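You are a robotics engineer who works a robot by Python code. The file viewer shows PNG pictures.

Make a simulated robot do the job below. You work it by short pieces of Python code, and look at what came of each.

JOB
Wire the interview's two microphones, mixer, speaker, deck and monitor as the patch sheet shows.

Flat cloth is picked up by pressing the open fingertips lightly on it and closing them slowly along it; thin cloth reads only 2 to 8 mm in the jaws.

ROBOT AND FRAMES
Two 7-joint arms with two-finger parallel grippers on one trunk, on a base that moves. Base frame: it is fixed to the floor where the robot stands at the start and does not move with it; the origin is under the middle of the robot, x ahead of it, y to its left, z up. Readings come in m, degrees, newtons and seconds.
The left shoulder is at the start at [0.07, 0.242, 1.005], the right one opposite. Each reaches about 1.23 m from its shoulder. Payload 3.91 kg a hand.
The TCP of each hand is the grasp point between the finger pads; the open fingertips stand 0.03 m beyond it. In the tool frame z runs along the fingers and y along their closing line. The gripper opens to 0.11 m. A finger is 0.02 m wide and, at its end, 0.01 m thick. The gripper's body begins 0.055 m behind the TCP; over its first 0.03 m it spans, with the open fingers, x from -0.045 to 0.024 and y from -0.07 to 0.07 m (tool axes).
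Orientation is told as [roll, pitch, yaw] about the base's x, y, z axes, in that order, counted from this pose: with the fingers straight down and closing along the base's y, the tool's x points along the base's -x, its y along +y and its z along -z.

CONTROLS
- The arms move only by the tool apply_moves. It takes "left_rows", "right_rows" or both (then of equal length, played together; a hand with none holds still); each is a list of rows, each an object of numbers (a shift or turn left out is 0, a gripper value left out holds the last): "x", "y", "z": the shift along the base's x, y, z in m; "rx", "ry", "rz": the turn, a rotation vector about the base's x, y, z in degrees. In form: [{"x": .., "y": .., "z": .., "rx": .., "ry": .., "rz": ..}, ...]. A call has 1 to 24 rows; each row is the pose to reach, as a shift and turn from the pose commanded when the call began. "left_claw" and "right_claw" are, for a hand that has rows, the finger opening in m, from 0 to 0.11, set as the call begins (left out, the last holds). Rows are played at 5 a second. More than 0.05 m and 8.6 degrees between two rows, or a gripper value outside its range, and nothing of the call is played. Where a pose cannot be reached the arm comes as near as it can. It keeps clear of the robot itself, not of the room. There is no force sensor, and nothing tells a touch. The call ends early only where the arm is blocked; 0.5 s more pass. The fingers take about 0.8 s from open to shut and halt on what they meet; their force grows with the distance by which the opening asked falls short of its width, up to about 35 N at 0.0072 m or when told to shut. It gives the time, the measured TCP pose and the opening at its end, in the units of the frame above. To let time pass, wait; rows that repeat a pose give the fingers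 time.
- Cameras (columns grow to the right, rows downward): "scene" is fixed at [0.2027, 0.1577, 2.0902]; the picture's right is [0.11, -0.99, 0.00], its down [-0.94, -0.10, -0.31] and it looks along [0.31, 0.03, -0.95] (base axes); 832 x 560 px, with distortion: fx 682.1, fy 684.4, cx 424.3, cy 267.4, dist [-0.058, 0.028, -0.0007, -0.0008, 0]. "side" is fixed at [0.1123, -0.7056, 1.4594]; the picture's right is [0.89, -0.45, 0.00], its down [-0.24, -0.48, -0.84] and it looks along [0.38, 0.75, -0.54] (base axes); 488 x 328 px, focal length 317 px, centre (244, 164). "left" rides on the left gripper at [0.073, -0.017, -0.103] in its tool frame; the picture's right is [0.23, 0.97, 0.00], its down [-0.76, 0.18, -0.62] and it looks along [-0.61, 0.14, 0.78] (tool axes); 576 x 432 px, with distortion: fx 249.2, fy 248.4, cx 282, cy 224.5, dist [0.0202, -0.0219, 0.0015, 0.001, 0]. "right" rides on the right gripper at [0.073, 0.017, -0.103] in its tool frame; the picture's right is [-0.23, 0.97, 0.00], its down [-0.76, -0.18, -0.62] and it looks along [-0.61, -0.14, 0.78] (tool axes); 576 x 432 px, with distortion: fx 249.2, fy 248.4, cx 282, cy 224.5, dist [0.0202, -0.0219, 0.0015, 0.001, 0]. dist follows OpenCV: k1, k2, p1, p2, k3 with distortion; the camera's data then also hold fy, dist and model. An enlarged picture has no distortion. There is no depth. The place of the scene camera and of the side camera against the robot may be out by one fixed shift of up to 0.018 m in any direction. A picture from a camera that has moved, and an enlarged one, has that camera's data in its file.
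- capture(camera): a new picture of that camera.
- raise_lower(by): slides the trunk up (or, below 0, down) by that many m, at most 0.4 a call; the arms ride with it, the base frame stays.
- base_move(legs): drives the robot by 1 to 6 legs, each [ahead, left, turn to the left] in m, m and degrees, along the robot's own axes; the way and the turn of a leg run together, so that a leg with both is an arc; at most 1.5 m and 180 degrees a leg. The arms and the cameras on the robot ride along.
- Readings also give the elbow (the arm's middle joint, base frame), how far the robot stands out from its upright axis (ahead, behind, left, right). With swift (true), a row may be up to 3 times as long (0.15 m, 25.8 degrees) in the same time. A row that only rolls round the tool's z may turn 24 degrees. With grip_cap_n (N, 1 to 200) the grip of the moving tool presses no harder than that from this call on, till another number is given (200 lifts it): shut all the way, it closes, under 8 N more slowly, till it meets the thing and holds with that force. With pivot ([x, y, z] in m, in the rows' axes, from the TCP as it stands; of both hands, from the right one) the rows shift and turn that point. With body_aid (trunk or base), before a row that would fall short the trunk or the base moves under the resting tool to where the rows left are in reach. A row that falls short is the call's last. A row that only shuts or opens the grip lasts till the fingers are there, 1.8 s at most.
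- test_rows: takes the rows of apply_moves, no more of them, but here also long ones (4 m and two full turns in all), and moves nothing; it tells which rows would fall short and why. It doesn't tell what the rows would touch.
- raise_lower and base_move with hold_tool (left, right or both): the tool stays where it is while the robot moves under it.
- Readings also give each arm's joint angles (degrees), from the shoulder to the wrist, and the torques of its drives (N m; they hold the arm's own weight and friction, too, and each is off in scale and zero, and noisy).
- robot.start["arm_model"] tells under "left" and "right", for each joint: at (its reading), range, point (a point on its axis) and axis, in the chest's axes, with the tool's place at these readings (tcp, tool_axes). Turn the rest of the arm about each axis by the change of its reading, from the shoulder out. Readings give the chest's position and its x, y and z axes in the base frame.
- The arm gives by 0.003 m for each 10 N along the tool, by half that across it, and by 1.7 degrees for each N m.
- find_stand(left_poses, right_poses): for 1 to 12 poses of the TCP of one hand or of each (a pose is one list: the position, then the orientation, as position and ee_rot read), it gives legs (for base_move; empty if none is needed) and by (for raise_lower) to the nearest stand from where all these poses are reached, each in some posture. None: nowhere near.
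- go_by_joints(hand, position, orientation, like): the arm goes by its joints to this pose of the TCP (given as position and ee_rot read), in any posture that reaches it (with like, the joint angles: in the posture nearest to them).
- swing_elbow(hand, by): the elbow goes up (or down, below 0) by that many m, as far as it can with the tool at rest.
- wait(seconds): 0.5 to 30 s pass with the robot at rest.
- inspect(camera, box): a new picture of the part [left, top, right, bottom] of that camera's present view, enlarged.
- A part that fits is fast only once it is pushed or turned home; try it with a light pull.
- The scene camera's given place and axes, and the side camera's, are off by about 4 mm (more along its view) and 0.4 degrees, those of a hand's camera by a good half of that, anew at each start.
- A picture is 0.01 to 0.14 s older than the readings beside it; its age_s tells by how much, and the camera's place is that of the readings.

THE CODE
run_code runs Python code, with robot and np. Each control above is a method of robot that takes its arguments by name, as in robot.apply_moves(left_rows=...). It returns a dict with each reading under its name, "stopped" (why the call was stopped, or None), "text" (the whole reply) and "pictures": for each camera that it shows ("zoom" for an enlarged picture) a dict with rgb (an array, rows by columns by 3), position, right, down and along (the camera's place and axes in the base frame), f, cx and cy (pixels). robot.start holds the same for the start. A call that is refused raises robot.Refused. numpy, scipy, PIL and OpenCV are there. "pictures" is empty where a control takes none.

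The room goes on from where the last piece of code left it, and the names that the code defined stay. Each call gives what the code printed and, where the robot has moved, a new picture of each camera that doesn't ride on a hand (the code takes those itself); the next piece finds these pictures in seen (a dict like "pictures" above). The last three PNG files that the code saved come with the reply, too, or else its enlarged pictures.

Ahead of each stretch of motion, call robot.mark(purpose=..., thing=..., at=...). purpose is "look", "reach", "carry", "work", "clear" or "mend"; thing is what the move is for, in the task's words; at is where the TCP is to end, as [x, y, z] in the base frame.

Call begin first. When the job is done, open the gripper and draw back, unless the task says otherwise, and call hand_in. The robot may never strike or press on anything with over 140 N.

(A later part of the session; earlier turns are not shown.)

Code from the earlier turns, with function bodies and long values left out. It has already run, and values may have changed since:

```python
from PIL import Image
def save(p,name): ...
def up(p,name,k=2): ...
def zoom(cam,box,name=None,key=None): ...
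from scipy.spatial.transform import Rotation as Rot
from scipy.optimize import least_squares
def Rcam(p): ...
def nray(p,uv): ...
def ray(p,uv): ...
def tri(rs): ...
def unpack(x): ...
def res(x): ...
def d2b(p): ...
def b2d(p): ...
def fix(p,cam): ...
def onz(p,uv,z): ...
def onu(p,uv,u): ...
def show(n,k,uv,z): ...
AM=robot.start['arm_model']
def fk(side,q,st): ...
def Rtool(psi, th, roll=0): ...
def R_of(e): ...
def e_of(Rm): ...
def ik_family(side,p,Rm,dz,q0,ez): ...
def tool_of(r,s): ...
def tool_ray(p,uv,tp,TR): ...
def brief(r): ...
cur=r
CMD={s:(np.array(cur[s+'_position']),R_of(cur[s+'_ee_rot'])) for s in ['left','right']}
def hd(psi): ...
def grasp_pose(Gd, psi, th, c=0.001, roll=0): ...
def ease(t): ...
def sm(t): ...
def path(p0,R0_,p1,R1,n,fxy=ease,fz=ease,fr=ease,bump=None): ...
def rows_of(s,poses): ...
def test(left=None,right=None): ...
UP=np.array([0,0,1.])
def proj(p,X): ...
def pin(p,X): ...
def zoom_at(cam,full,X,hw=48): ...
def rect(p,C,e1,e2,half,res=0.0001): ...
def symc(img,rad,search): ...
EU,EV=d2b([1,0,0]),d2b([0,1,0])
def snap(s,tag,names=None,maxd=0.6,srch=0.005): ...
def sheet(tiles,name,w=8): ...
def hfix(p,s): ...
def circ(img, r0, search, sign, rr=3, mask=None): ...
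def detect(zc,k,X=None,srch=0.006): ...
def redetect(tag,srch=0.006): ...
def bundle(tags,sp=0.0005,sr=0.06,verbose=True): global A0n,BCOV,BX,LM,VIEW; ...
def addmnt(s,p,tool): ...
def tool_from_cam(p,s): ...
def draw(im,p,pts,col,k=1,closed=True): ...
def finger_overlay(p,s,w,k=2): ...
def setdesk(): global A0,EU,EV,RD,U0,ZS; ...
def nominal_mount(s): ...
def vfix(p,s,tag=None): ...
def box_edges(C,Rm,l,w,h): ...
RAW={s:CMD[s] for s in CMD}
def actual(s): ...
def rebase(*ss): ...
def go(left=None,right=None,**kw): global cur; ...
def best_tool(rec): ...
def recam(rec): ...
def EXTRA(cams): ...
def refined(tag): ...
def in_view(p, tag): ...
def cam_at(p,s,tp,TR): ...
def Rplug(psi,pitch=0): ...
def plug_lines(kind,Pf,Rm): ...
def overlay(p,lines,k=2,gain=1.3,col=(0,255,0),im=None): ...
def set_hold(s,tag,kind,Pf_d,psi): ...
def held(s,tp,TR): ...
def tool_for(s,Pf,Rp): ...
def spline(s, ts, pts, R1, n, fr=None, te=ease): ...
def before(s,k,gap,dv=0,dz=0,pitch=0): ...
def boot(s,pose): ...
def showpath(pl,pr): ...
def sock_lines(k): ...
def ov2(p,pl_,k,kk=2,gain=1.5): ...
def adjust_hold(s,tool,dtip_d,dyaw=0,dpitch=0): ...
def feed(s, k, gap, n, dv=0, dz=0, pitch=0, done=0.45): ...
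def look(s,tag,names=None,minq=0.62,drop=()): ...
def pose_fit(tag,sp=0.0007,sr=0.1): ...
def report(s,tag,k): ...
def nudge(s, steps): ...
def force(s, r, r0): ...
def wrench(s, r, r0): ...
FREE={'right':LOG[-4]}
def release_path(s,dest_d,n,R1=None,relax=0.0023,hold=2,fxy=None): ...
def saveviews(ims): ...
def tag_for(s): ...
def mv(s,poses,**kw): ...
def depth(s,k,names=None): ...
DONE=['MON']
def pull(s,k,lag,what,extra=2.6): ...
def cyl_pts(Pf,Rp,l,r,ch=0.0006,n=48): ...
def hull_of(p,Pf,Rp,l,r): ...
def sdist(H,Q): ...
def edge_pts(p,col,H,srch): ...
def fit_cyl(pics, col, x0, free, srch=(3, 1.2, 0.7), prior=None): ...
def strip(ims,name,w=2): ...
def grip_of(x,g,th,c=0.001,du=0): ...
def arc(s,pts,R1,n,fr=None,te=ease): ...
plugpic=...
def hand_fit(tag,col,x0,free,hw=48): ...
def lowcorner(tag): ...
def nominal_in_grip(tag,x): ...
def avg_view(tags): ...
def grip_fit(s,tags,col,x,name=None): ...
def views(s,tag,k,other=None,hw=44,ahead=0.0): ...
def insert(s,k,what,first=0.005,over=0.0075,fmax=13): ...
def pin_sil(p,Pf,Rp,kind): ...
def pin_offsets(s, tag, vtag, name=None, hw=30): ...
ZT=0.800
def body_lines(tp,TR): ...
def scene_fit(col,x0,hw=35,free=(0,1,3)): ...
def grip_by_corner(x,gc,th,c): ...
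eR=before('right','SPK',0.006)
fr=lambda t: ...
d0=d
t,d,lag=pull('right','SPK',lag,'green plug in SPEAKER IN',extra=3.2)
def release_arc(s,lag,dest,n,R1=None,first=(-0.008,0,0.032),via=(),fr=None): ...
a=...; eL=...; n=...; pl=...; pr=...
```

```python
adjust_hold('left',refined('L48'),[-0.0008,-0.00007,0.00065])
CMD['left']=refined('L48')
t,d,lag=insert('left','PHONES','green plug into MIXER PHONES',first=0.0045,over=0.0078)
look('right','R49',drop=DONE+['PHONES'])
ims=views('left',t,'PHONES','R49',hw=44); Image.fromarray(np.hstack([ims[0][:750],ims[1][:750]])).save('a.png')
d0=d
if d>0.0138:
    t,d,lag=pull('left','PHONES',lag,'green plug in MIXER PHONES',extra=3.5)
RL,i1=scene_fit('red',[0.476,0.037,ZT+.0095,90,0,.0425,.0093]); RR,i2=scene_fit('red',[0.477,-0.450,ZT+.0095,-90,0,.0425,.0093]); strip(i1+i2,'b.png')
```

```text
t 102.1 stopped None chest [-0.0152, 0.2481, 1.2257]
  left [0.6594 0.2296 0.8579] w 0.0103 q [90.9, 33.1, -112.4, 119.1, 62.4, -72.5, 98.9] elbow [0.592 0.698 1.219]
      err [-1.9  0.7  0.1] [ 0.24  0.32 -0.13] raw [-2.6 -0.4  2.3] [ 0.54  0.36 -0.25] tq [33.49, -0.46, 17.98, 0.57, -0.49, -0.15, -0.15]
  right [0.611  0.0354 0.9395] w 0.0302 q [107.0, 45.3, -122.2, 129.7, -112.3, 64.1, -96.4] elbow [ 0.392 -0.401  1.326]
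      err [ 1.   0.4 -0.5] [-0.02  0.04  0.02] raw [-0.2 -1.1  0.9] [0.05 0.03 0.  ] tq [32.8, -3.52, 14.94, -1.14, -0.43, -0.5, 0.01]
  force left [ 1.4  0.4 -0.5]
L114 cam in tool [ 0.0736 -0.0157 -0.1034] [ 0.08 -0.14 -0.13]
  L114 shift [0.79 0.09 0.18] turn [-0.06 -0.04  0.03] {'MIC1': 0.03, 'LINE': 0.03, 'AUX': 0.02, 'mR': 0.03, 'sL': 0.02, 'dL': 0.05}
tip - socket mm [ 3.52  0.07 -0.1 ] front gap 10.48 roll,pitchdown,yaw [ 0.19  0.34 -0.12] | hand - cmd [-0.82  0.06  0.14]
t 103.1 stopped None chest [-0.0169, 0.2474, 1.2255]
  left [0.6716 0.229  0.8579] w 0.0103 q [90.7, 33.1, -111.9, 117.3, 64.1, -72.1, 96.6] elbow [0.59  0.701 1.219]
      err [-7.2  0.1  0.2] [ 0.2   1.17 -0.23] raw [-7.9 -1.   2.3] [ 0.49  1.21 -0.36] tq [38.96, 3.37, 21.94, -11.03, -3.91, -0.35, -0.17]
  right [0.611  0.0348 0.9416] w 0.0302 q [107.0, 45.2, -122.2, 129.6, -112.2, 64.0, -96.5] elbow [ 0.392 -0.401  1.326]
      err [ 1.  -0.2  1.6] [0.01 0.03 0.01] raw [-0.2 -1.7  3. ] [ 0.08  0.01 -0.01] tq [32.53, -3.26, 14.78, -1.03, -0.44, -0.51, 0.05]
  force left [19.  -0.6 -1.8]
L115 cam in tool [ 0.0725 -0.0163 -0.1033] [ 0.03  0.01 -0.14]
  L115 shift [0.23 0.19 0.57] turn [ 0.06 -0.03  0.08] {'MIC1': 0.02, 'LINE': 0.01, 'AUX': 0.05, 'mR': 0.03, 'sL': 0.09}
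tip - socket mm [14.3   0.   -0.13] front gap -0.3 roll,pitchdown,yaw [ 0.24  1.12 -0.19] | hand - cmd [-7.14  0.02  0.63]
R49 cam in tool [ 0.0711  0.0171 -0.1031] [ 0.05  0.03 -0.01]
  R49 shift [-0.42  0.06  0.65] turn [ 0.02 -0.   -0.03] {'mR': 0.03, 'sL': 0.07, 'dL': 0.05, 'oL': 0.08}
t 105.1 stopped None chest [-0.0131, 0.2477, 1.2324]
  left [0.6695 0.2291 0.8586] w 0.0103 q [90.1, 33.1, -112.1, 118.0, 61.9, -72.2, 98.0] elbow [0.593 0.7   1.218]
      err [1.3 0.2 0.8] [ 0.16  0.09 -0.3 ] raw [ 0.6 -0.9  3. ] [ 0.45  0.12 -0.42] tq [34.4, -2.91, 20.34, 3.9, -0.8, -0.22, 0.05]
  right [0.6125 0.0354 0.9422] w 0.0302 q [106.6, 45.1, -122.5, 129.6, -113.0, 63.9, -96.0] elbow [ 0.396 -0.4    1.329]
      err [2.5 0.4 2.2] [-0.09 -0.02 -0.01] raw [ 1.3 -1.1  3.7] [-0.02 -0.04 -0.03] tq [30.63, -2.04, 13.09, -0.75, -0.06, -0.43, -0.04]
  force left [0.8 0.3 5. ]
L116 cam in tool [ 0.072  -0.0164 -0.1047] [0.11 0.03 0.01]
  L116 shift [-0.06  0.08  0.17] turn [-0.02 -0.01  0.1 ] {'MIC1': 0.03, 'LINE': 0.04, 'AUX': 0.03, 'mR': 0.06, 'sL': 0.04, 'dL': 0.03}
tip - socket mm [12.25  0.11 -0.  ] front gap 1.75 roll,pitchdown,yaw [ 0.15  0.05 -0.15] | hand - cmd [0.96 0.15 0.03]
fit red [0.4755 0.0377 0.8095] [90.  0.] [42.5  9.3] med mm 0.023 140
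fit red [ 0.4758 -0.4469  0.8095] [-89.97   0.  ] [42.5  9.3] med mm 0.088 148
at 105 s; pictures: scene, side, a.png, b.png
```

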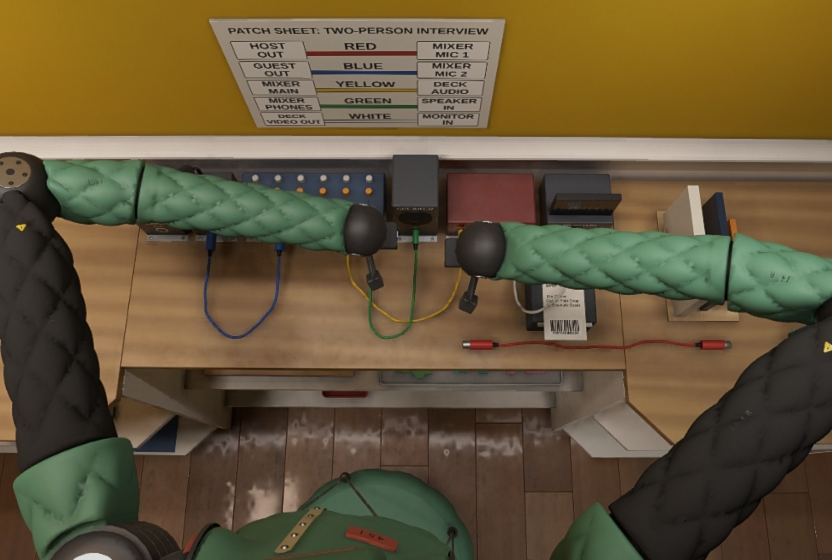

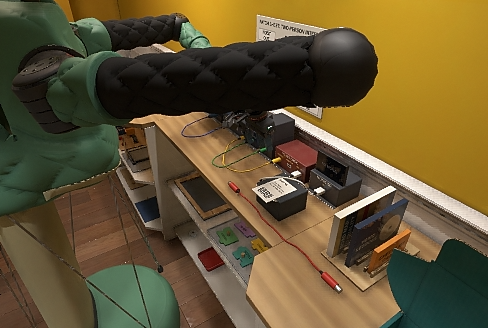

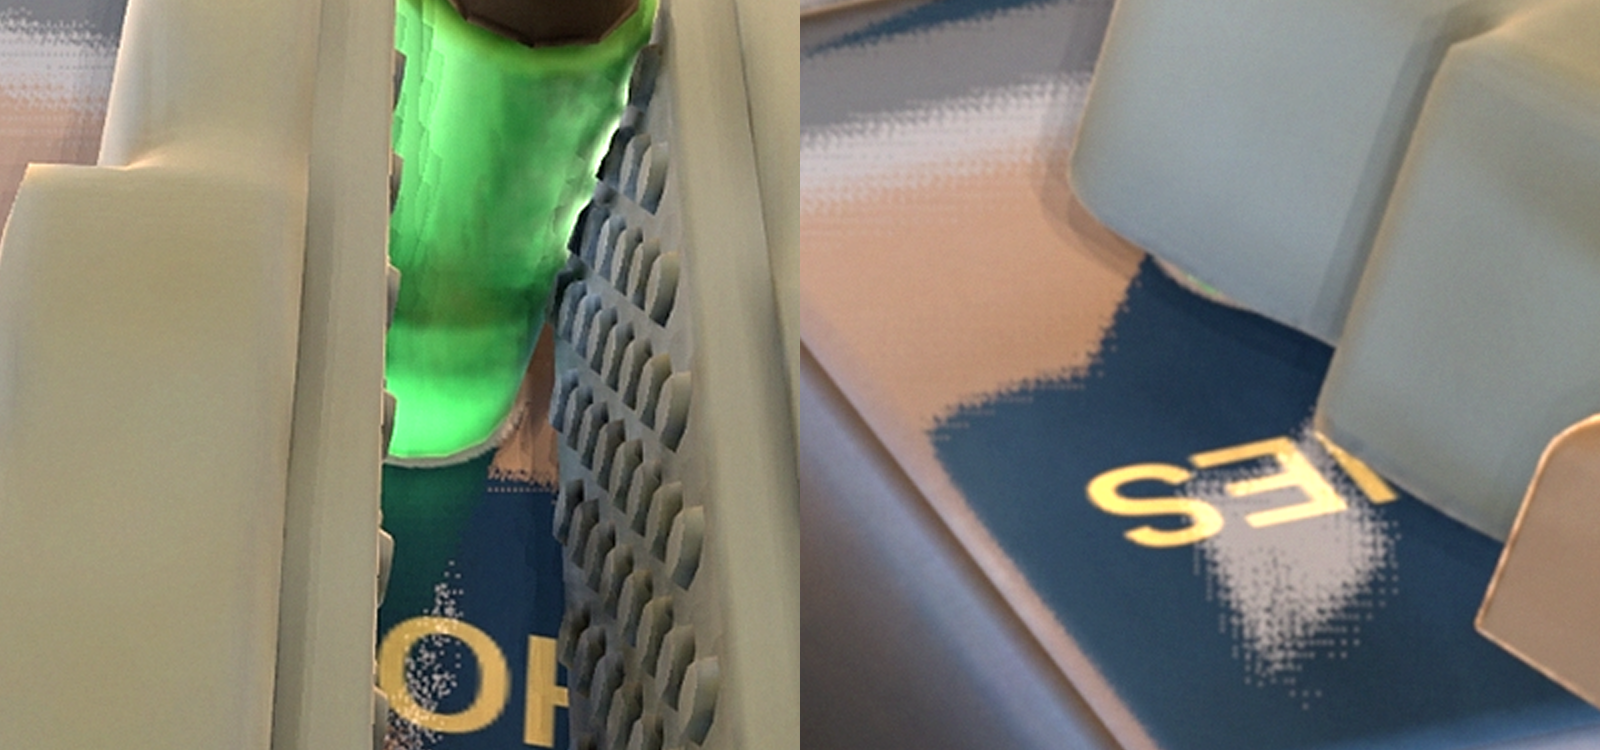

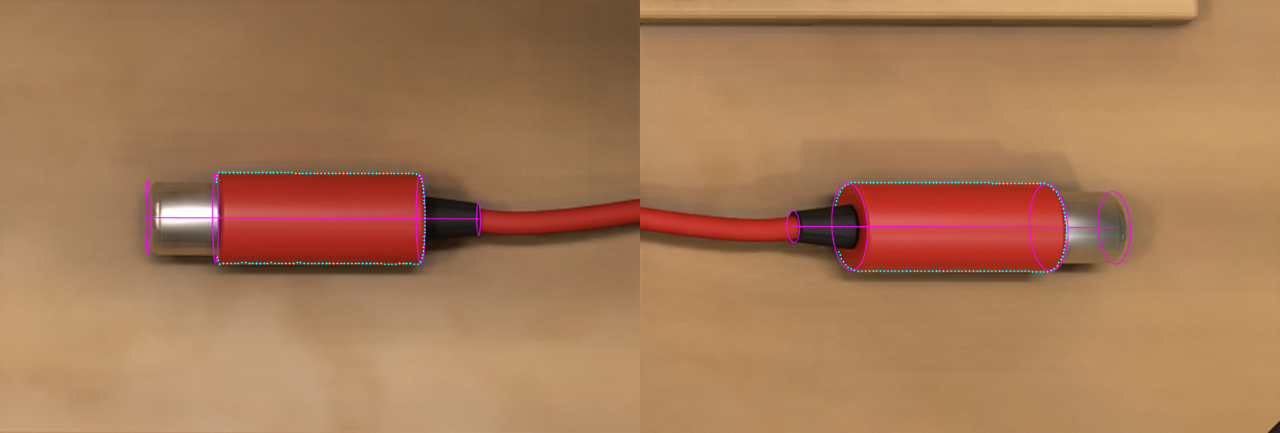

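```python
ps=nudge('left',[(3,0,0),(6.5,0,0),(9.5,0,0),(11,0,0)])
robot.mark(purpose='mend',thing='green plug into MIXER PHONES again',at=list(ps[-1][0]))
r=mv('left',ps); wrench('left',r,FREE['left']); t,d,lag=depth('left','PHONES')
ims=views('left',t,'PHONES',hw=44); Image.fromarray(np.hstack([ims[0][:750],ims[0][750:]])).save('a.png')
```

```text
t 106.1 stopped None chest [-0.0164, 0.2475, 1.2324]
  left [0.6718 0.23   0.8596] w 0.0103 q [89.8, 33.0, -111.8, 116.9, 63.3, -72.0, 96.7] elbow [0.591 0.699 1.217]
      err [-7.4  1.1  1.9] [ 0.29  1.01 -0.18] raw [-8.   0.   4.1] [ 0.59  1.04 -0.3 ] tq [38.13, 3.32, 21.35, -10.16, -3.69, -0.34, -0.27]
  right [0.6109 0.0362 0.9407] w 0.0302 q [106.3, 45.0, -122.6, 129.3, -113.1, 63.7, -96.1] elbow [ 0.4   -0.399  1.328]
      err [0.9 1.2 0.7] [ 0.04  0.01 -0.1 ] raw [-0.3 -0.2  2.2] [ 0.11 -0.   -0.12] tq [33.03, -3.17, 14.68, -0.67, -0.4, -0.55, 0.02]
  force left [18.2 -0.5 -2.7]
L117 cam in tool [ 0.0727 -0.0153 -0.1048] [-0.02 -0.15  0.02]
  L117 shift [-0.02 -0.11 -0.25] turn [-0.    0.02 -0.02] {'MIC1': 0.03, 'LINE': 0.04, 'AUX': 0.02, 'mR': 0.08, 'sL': 0.05, 'dL': 0.03}
tip - socket mm [14.38  0.07 -0.17] front gap -0.38 roll,pitchdown,yaw [ 0.24  1.08 -0.16] | hand - cmd [-7.43  0.06  0.56]
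at 106 s; pictures: scene, side, a.png
```

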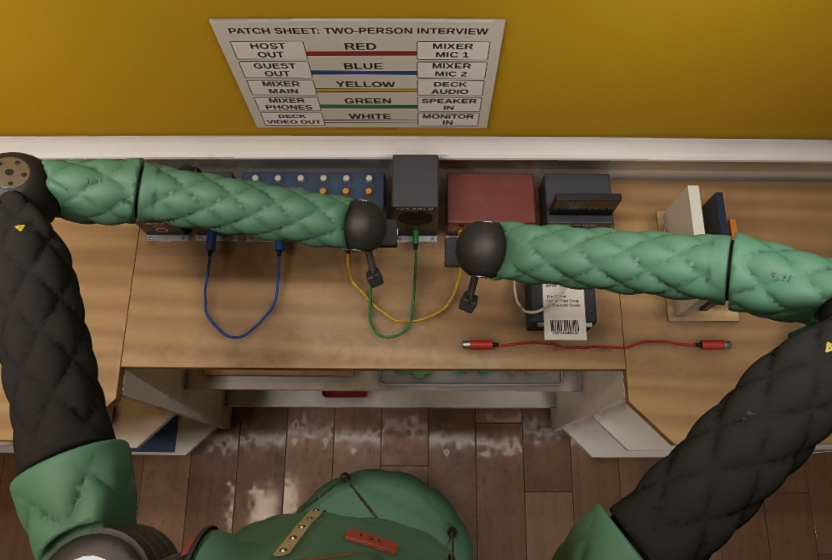

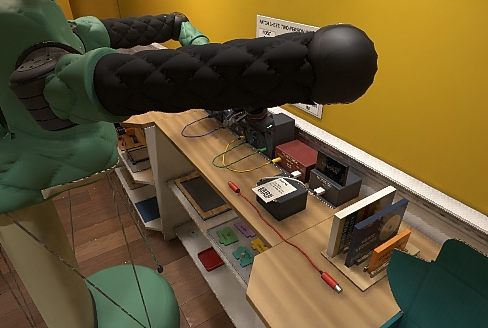

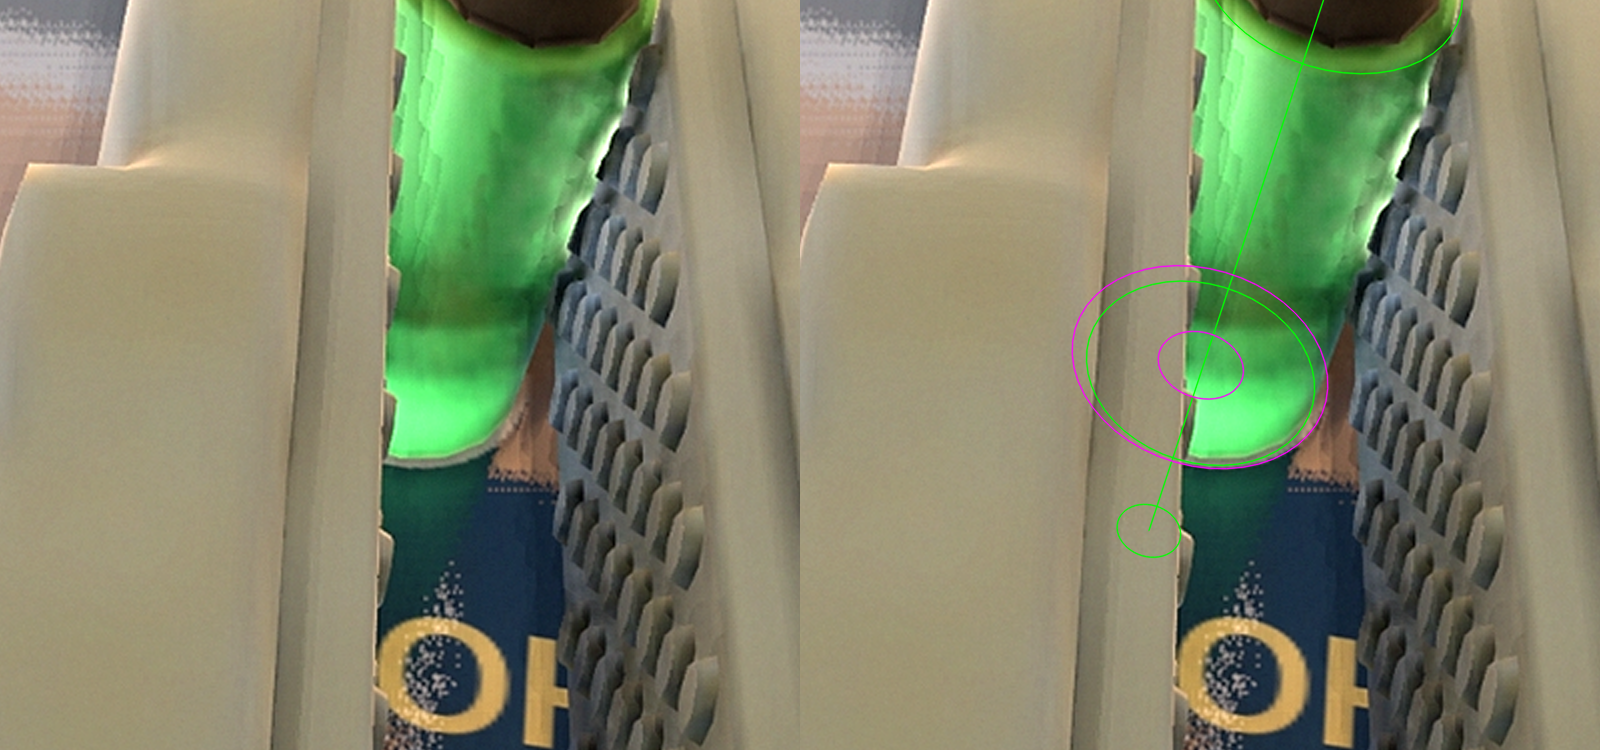

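```python
t,d,lag=pull('left','PHONES',lag,'green plug in MIXER PHONES',extra=2.6)
ims=views('left',t,'PHONES',hw=44); Image.fromarray(np.hstack([ims[0][:750],ims[0][750:]])).save('a.png')
tPH=t
```

```text
t 106.9 stopped None chest [-0.013, 0.2484, 1.2324]
  left [0.6712 0.2297 0.8588] w 0.0103 q [89.7, 33.1, -111.9, 117.7, 61.8, -72.4, 97.9] elbow [0.594 0.701 1.218]
      err [2.  0.8 1.1] [ 0.21  0.   -0.1 ] raw [ 1.3 -0.3  3.2] [ 0.5   0.04 -0.22] tq [31.01, -1.84, 16.44, 5.29, 0.76, -0.17, -0.2]
  right [0.6121 0.0344 0.9409] w 0.0302 q [106.4, 45.0, -122.6, 129.5, -113.2, 63.7, -96.0] elbow [ 0.398 -0.396  1.329]
      err [ 2.1 -0.6  0.9] [-0.12  0.05 -0.05] raw [ 0.9 -2.1  2.4] [-0.05  0.03 -0.07] tq [33.94, -2.28, 14.87, -0.47, -0.53, -0.38, 0.09]
  force left [-5.2  1.4  0.2]
L118 cam in tool [ 0.0727 -0.0156 -0.1046] [ 0.04 -0.06 -0.08]
  L118 shift [ 0.   -0.08 -0.16] turn [-0.05  0.    0.06] {'MIC1': 0.05, 'LINE': 0.05, 'AUX': 0.04, 'mR': 0.07, 'sL': 0.03, 'dL': 0.03}
tip - socket mm [14.3   0.08 -0.01] front gap -0.3 roll,pitchdown,yaw [ 0.15  0.03 -0.04] | hand - cmd [2.03 0.05 0.  ]
at 107 s; pictures: scene, side, a.png
```

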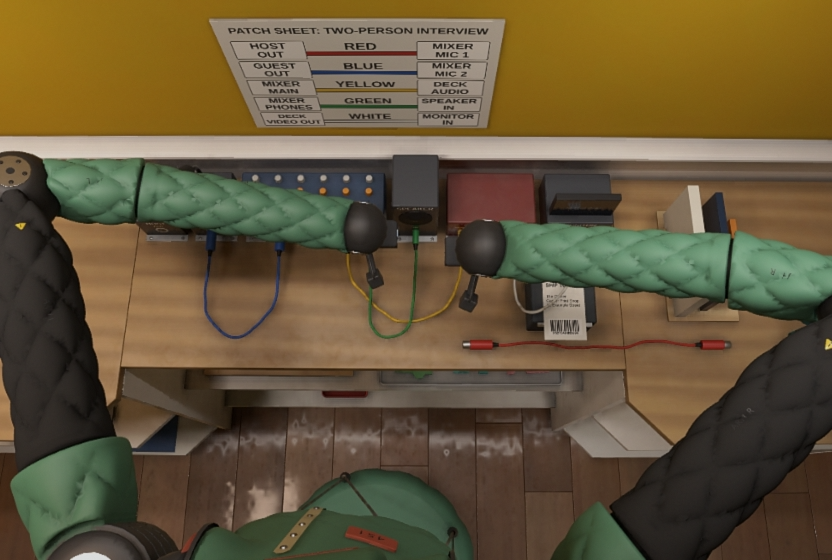

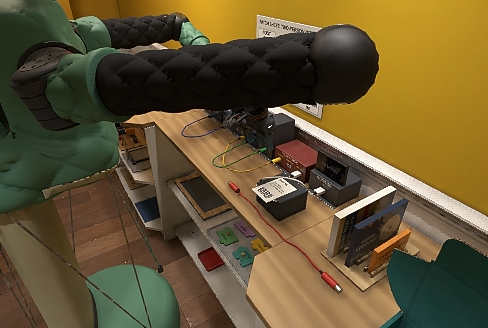

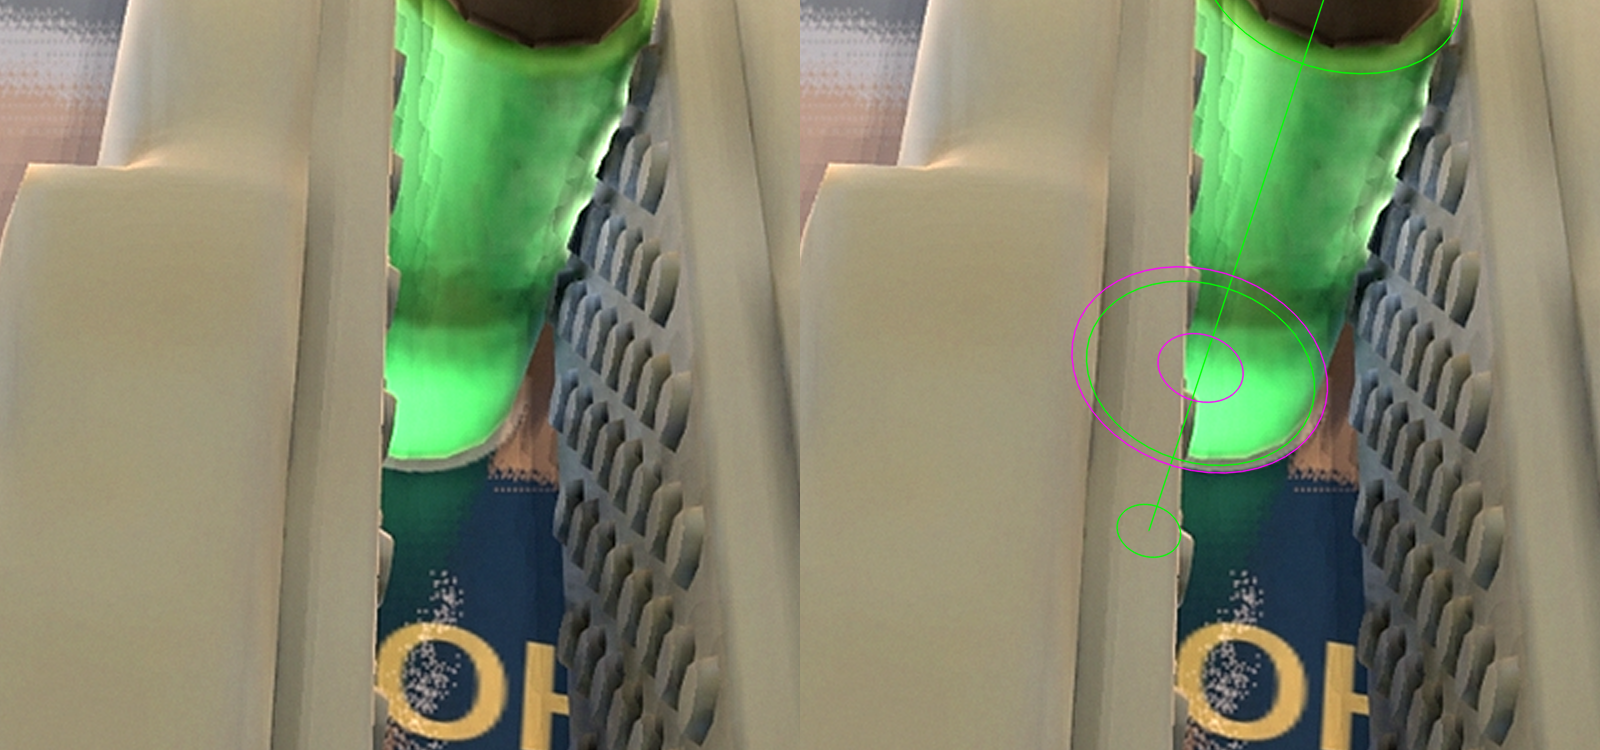

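```python
DONE.append('PHONES')
gL=grip_of(RL,0.023,15,c=0.0015); gR=grip_of(RR,0.023,15,c=0.0015,du=-0.005)
def ik2(side,pose,ez,db=(0,0,0),q0=None):
    stt={'chest axes':cur['chest axes'],'chest position':np.array(cur['chest position'])+d2b(db)}
    rng=np.array(AM[side]['range']); q0=np.array(cur[side+'_joint angles'] if q0 is None else q0)
    def f(q):
        a,T,pts=fk(side,q,stt)
        return np.concatenate([(a-pose[0])*1000,Rot.from_matrix(T@pose[1].T).as_rotvec()*200,[(pts[3][2]-ez)*30],(q-q0)*0.003])
    s=least_squares(f,np.clip(q0,rng[:,0]+1,rng[:,1]-1),bounds=(rng[:,0]-[0,0,0,0,0,0,100],rng[:,1]+[0,0,0,0,0,0,100]))
    a,T,pts=fk(side,s.x,stt); return np.round(s.x),round(np.linalg.norm(a-pose[0]),4),np.round(b2d(pts[3]),3)
for db in [(0,0,0),(0,-0.15,0),(0,-0.3,0),(-0.1,-0.3,0),(0,0,-0.15)]:
    for ez in [1.2,1.3,1.4,1.5]:
        print(db,ez,*ik2('left',gL,ez+db[2],db))
print('right',*ik2('right',gR,1.25),*ik2('right',gR,1.25,(0,-0.15,0)))
def pl_(pose): return [*map(float,pose[0]),*map(float,e_of(pose[1]))]
print(robot.find_stand(left_poses=[pl_(gL)],right_poses=[pl_(gR)])['text'])
```

```text
(0, 0, 0) 1.2 [  88.    1. -112.  107.   87.  -83.  203.] 0.0 [0.634 0.397 1.2  ]
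(0, 0, 0) 1.3 [  99.   -5. -122.  107.   96.  -69.  202.] 0.0 [0.62  0.346 1.3  ]
(0, 0, 0) 1.4 [ 112.  -14. -133.  107.  109.  -53.  198.] 0.0 [0.57  0.267 1.4  ]
(0, 0, 0) 1.5 [ 120.  -23. -140.  107.  123.  -42.  191.] 0.0 [0.509 0.201 1.454]
(0, -0.15, 0) 1.2 [  88.   17. -115.  122.   80.  -83.  203.] 0.0 [0.636 0.396 1.2  ]
(0, -0.15, 0) 1.3 [  99.   10. -126.  122.   87.  -70.  205.] 0.0 [0.637 0.339 1.3  ]
(0, -0.15, 0) 1.4 [ 111.    0. -136.  122.   94.  -54.  205.] 0.0 [0.61  0.252 1.4  ]
(0, -0.15, 0) 1.5 [ 122.  -14. -147.  122.  108.  -34.  199.] 0.0 [0.536 0.128 1.484]
(0, -0.3, 0) 1.2 [  88.   35. -118.  133.   73.  -84.  197.] 0.0 [0.588 0.411 1.2  ]
(0, -0.3, 0) 1.3 [ 100.   27. -132.  133.   77.  -71.  201.] 0.0 [0.61  0.349 1.3  ]
(0, -0.3, 0) 1.4 [ 112.   16. -144.  133.   81.  -55.  205.] 0.0 [0.61  0.252 1.4  ]
(0, -0.3, 0) 1.5 [ 114.   12. -147.  133.   82.  -50.  206.] 0.0001 [0.605 0.219 1.424]
(-0.1, -0.3, 0) 1.2 [  87.   37. -114.  122.   75.  -85.  185.] 0.0 [0.481 0.425 1.2  ]
(-0.1, -0.3, 0) 1.3 [ 101.   30. -129.  122.   81.  -71.  188.] 0.0 [0.502 0.371 1.3  ]
(-0.1, -0.3, 0) 1.4 [ 112.   19. -144.  122.   88.  -55.  189.] 0.0 [0.506 0.28  1.4  ]
(-0.1, -0.3, 0) 1.5 [ 114.   15. -147.  122.   90.  -51.  189.] 0.0001 [0.502 0.25  1.423]
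(0, 0, -0.15) 1.2 [  87.    5.  -95.  112.   91. -100.  204.] 0.0 [0.638 0.431 1.05 ]
(0, 0, -0.15) 1.3 [  98.    3. -104.  112.   98.  -88.  203.] 0.0 [0.633 0.415 1.15 ]
(0, 0, -0.15) 1.4 [ 110.   -1. -113.  112.  107.  -75.  200.] 0.0 [0.606 0.382 1.25 ]
(0, 0, -0.15) 1.5 [ 122.   -8. -123.  112.  119.  -61.  193.] 0.0 [0.546 0.326 1.35 ]
right [ 120.   87. -147.  118. -116.   73.  -58.] 0.0 [ 0.053 -0.545  1.229] [ 106.   75. -137.  128. -117.   75.  -37.] 0.0 [ 0.159 -0.683  1.25 ]
legs: []
by: 0.1
at 107 s; pictures: scene, side
```

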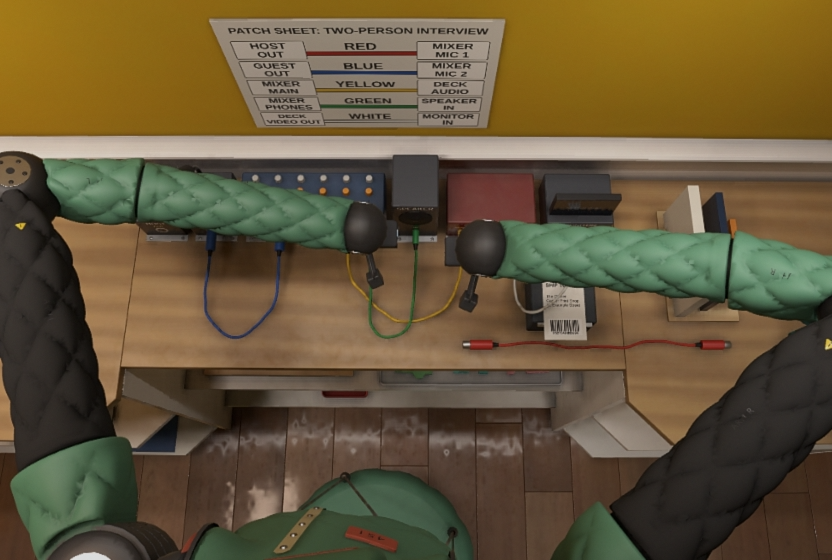

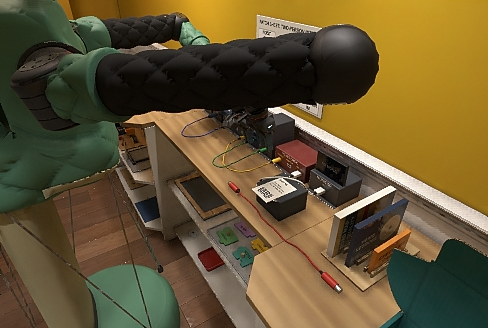

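```python
CMD['right']=refined('R49')
n=20
plr=release_arc('left',lag,[0.55,0.17,1.02],11,first=(-0.007,0,0.035),via=[(0.61,0.21,0.965)]); plr+=[plr[-1]]*(n-11)
pr=arc('right',[d2b([0.53,-0.10,0.965]),d2b([0.465,-0.28,0.955]),d2b([0.466,-0.39,0.915]),gR[0]+0.045*UP],gR[1],n,fr=lambda t:ease(t/0.85))
for (a,_),(b,_) in zip(plr,pr): print(np.round(b2d(a),3),np.round(b2d(b),3))
tt=test(plr,pr)
qs,e,el=ik2('left',plr[-1],1.3); print('start',qs,el)
tgt=(gL[0]+0.13*UP,gL[1])
qf=np.array([95,-2,-115,108,-88,80,22.]); qt,e,el=ik2('left',tgt,1.27,q0=qf); print('target',qt,e,el)
for i in range(11):
    q=qs+(qt-qs)*i/10; a,T,pts=fk('left',q,cur); line=plr[-1][0]+(tgt[0]-plr[-1][0])*i/10
    print(np.round(b2d(a),3),'tips',np.round(b2d(a+T[:,2]*.03),3),'cam',np.round(b2d(a+T@np.array([.073,-.017,-.103])),3),'off line',round(np.linalg.norm(a-line),3))
for nm,pose in [('pick',gL),('HOST',(d2b([0.667,0.642,0.856]),Rtool(0,15)))]: print(nm,*ik2('left',pose,1.22,q0=qt))
```

```text
[0.671 0.229 0.858] [0.601 0.023 0.945]
[0.671 0.229 0.858] [0.591 0.008 0.949]
[0.669 0.229 0.874] [ 0.58  -0.009  0.954]
[0.663 0.229 0.895] [ 0.567 -0.029  0.958]
[0.651 0.226 0.919] [ 0.554 -0.052  0.962]
[0.632 0.219 0.941] [ 0.541 -0.077  0.964]
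[0.612 0.211 0.962] [ 0.528 -0.104  0.965]
[0.593 0.201 0.983] [ 0.515 -0.132  0.965]
[0.576 0.189 0.999] [ 0.502 -0.161  0.964]
[0.561 0.178 1.012] [ 0.49  -0.191  0.962]
[0.55 0.17 1.02] [ 0.478 -0.221  0.96 ]
[0.55 0.17 1.02] [ 0.47  -0.251  0.958]
[0.55 0.17 1.02] [ 0.465 -0.282  0.955]
[0.55 0.17 1.02] [ 0.463 -0.311  0.949]
[0.55 0.17 1.02] [ 0.463 -0.338  0.941]
[0.55 0.17 1.02] [ 0.464 -0.363  0.931]
[0.55 0.17 1.02] [ 0.465 -0.384  0.919]
[0.55 0.17 1.02] [ 0.467 -0.4    0.906]
[0.55 0.17 1.02] [ 0.469 -0.41   0.891]
[0.55 0.17 1.02] [ 0.471 -0.418  0.878]
every row is in reach
start [  99.   28. -102.  130.   75.  -84.  110.] [0.61  0.647 1.3  ]
target [  95.    3. -104.  111.  -85.   90.   23.] 0.0 [0.637 0.417 1.27 ]
[0.556 0.169 1.025] tips [0.564 0.169 0.997] cam [0.456 0.152 1.103] off line 0.008
[0.578 0.079 1.041] tips [0.589 0.068 1.016] cam [0.469 0.115 1.097] off line 0.087
[ 0.574 -0.002  1.074] tips [ 0.585 -0.022  1.055] cam [0.479 0.081 1.093] off line 0.159
[ 0.542 -0.062  1.11 ] tips [ 0.547 -0.089  1.098] cam [0.487 0.051 1.09 ] off line 0.214
[ 0.488 -0.097  1.133] tips [ 0.486 -0.126  1.125] cam [0.492 0.022 1.088] off line 0.246
[ 0.429 -0.106  1.132] tips [ 0.418 -0.133  1.125] cam [ 0.493 -0.006  1.086] off line 0.254
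[ 0.382 -0.092  1.105] tips [ 0.364 -0.113  1.095] cam [ 0.491 -0.031  1.082] off line 0.238
[ 0.362 -0.065  1.059] tips [ 0.341 -0.078  1.043] cam [ 0.487 -0.052  1.075] off line 0.199
[ 0.375 -0.034  1.01 ] tips [ 0.357 -0.039  0.987] cam [ 0.485 -0.069  1.065] off line 0.142
[ 0.419 -0.007  0.972] tips [ 0.409 -0.005  0.944] cam [ 0.487 -0.081  1.052] off line 0.071
[0.481 0.009 0.961] tips [0.481 0.017 0.932] cam [ 0.497 -0.089  1.041] off line 0.006
pick [  90.   -0. -114.  107.  -91.   80.   23.] 0.0 [0.633 0.389 1.22 ]
HOST [  89.   78. -113.  121. -116.   61. -123.] 0.0 [0.299 0.983 1.22 ]
at 107 s; pictures: scene, side
```

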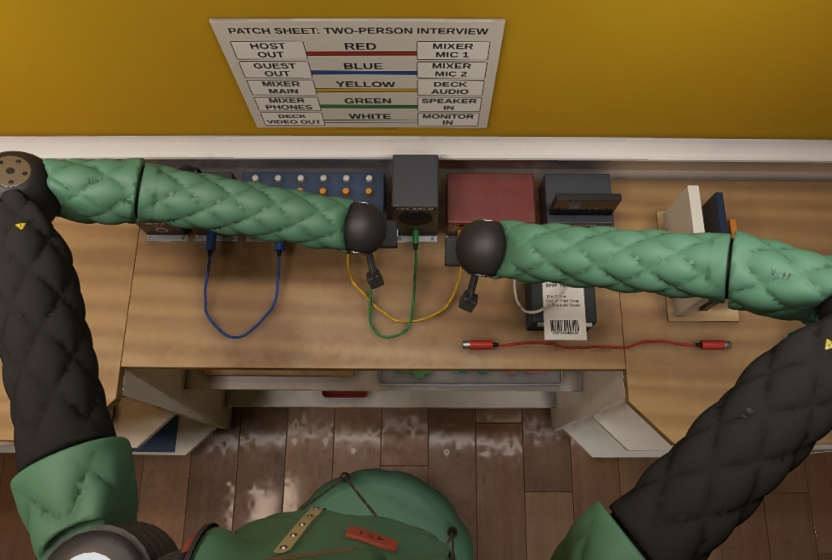

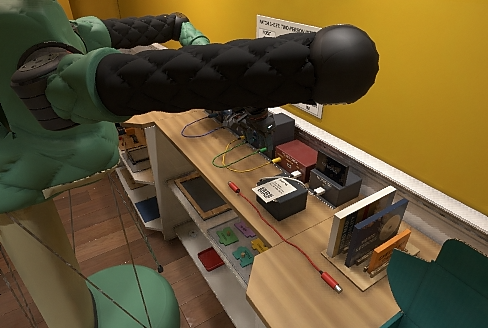

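```python
robot.mark(purpose='reach',thing='red lead plugs',at=list(gR[0]))
r=go(plr,pr,left_claw=0.03,right_claw=0.042)
a=look('left','L50',drop=DONE); b=look('right','R50',drop=DONE)
Image.fromarray(np.hstack([a['full']['rgb'],b['full']['rgb']])).save('a.png')
robot.mark(purpose='reach',thing='red lead left plug',at=list(gL[0]))
try:
    r=robot.go_by_joints(hand='left',position=[float(v) for v in tgt[0]],orientation=[float(v) for v in e_of(tgt[1])],like=[float(v) for v in qt]); cur=r; brief(r); print(r['text'][:400])
except robot.Refused as e: print('refused',e)
```

```text
t 111.5 stopped None chest [-0.0166, 0.2435, 1.2357]
  left [0.5499 0.1706 1.0215] w 0.0301 q [99.8, 27.5, -103.3, 130.8, 75.2, -83.3, 110.7] elbow [0.604 0.647 1.314]
      err [-0.1  0.6  1.5] [ 0.17  0.11 -0.08] raw [-0.8 -0.5  3.7] [ 0.47  0.15 -0.2 ] tq [31.9, -1.74, 17.3, -0.54, -0.16, -0.14, -0.16]
  right [ 0.4724 -0.4175  0.876 ] w 0.0422 q [99.9, 90.0, -120.5, 120.4, -115.0, 79.3, -60.5] elbow [ 0.022 -0.541  1.224]
      err [ 1.6  0.1 -2. ] [-0.24  0.01  0.17] raw [ 0.1 -1.6  1.3] [-0.25 -0.08  0.13] tq [14.07, -4.29, 16.5, 1.67, -0.51, -0.25, 0.1]
L50 cam in tool [ 0.0728 -0.015  -0.105 ] [ 0.09  0.05 -0.01]
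  L50 shift [-0.2  -0.25  0.05] turn [-0.    0.02 -0.01] {'MIC1': 0.06, 'LINE': 0.02, 'AUX': 0.03, 'VIN': 0.06, 'mL': 0.07, 'mR': 0.02, 'sL': 0.06, 'dL': 0.13, 'oL': 0.05}
R50 cam in tool [ 0.0737  0.0194 -0.1023] [-0.06 -0.14 -0.1 ]
  R50 shift [0. 0. 0.] turn [0. 0. 0.] {}
t 116.9 stopped None base [-0.0234, 0.2465, 0.1] chest [-0.0171, 0.2425, 1.2376]
  left desk [0.4763 0.0072 0.9625] rot [0.3, -15.2, 95.9] w 0.0301 q [94.3, 3.4, -103.1, 111.8, -84.9, 90.1, 23.4] elbow [0.633 0.421 1.268]
  right desk [ 0.47   -0.4176  0.8765] rot [-0.1, -15.1, -83.9] w 0.0422 q [100.6, 89.9, -121.2, 120.6, -115.1, 79.4, -60.3] elbow [ 0.024 -0.539  1.224]
t: 116.9
left_position: [0.473, 0.0568, 0.9625]
left_ee_rot: [0.3, -15.2, 95.9]
left_gripper_width: 0.0301
left_joint angles: [94.3, 3.4, -103.1, 111.8, -84.9, 90.1, 23.4]
left_joint torques: [34.1, -1.11, 19.64, 0.3, 0.1, 0.1, -0.13]
left_elbow: [0.5853, 0.4849, 1.2675]
right_position: [0.511, -0.3663, 0.8765]
right_ee_rot: [-0.1, -15.1, -83.9]
right_gripper_width: 0.0422
right_joint angles: [100
at 117 s; pictures: scene, side, a.png
```

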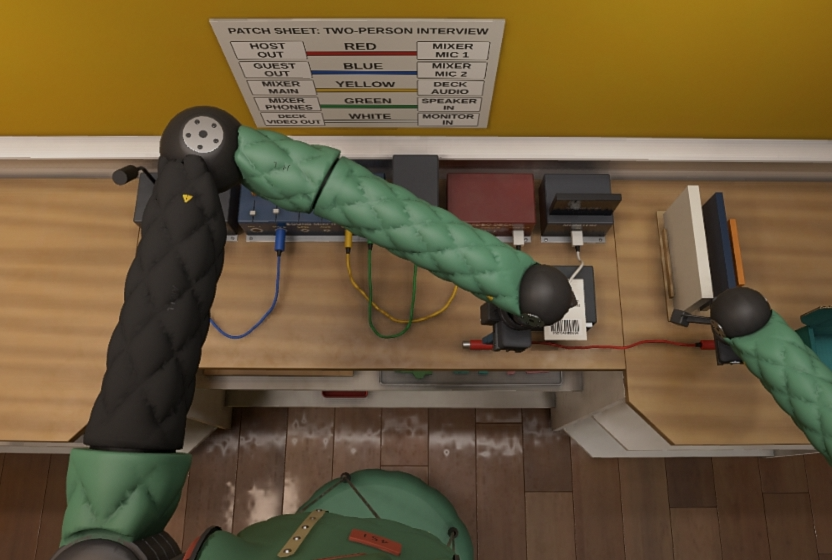

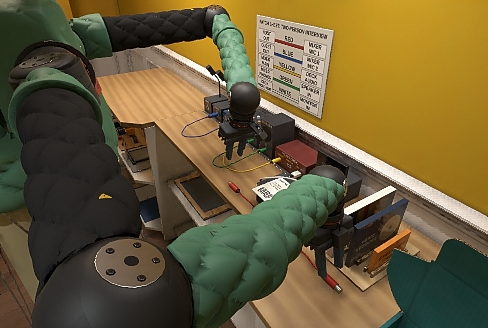

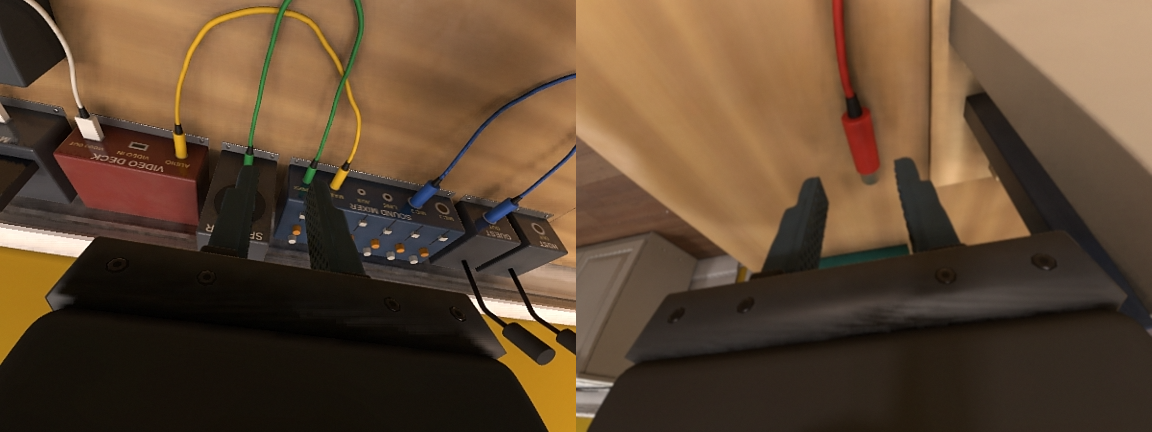

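```python
RAW['left']=tgt
a=look('left','L51',drop=DONE); b=look('right','R51',drop=DONE)
CMD['left']=refined('L51'); avg_view(['R50','R51']); CMD['right']=refined('R51')
RL2,i1=fit_cyl([plugpic('L51',RL,48)],'red',RL,[0,1,3,5,6]); RR2,i2=fit_cyl([plugpic('R51',RR,56)],'red',RR,[0,1,3,5,6])
assert np.linalg.norm(RL2[:2]-RL[:2])<0.003 and np.linalg.norm(RR2[:2]-RR[:2])<0.003
RL[:4]=(RL[:4]+RL2[:4])/2; RR[:4]=RR2[:4]
gL=grip_of(RL,0.023,15,c=0.0017); gR=grip_of(RR,0.023,15,c=0.0015,du=-0.004)
n=7
pl=path(*CMD['left'],*gL,n,fxy=lambda t:sm(t/0.5),fz=sm); pr=path(*CMD['right'],*gR,n,fxy=lambda t:sm(t/0.5),fz=sm)
tt=test(pl,pr); assert 'every row' in tt['text']
robot.mark(purpose='reach',thing='red lead plugs',at=list(gL[0]))
r=go(pl,pr,left_claw=0.038)
a=look('left','L52',drop=DONE); b=look('right','R52',drop=DONE)
xl,i1=hand_fit('L52','red',RL,[0,1,3,5,6],hw=56); xr,i2=hand_fit('R52','red',RR,[0,1,3,5,6],hw=56)
print('finger corners',lowcorner('L52'),lowcorner('R52'))
strip(i1+i2,'a.png'); Image.fromarray(np.hstack([a['full']['rgb'],b['full']['rgb']])).save('b.png')
```

```text
L51 cam in tool [ 0.0722 -0.0167 -0.1029] [-0.03 -0.09 -0.09]
  L51 shift [0.04 0.34 0.49] turn [ 0.09 -0.03  0.02] {'mR': 0.06}
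R51 cam in tool [ 0.0737  0.0193 -0.1023] [-0.05 -0.16 -0.13]
  R51 shift [0. 0. 0.] turn [0. 0. 0.] {}
fit red [0.475  0.0373 0.8095] [90.02  0.  ] [42.31  9.34] med mm 0.036 147
fit red [ 0.4753 -0.4466  0.8095] [-90.04   0.  ] [42.37  9.37] med mm 0.032 146
every row is in reach
t 118.7 stopped None chest [-0.0165, 0.2407, 1.2332]
  left [0.4752 0.0094 0.8342] w 0.0382 q [86.7, 1.7, -111.0, 108.0, -94.5, 84.6, 23.6] elbow [0.63  0.41  1.189]
      err [-0.1  1.3  0.9] [-0.03 -0.01  0.05] raw [0.5 1.1 1.1] [0.28 0.29 0.08] tq [32.79, -2.88, 18.41, 2.62, -0.01, 0.03, -0.09]
  right [ 0.4722 -0.4168  0.8328] w 0.0422 q [97.2, 88.0, -122.5, 118.8, -116.6, 75.1, -58.2] elbow [ 0.042 -0.538  1.222]
      err [ 0.8  0.5 -0.2] [ 0.19  0.19 -0.08] raw [-0.2 -1.1  1.4] [ 0.01  0.16 -0.  ] tq [14.26, -3.53, 15.56, 1.19, -0.46, -0.41, 0.1]
L52 cam in tool [ 0.0736 -0.0181 -0.1027] [-0.03 -0.1  -0.12]
  L52 shift [0. 0. 0.] turn [0. 0. 0.] {}
R52 cam in tool [ 0.0748  0.0177 -0.1024] [ 0.15 -0.01 -0.03]
  R52 shift [0. 0. 0.] turn [0. 0. 0.] {}
fit red [0.4753 0.0393 0.8095] [89.99  0.  ] [42.67  9.41] med mm 0.021 145
fit red [ 0.4756 -0.4461  0.8095] [-89.94   0.  ] [42.    9.33] med mm 0.032 145
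finger corners [0.4748 0.0077 0.8027] [ 0.4718 -0.4156  0.8018]
at 119 s; pictures: scene, side, a.png, b.png
```

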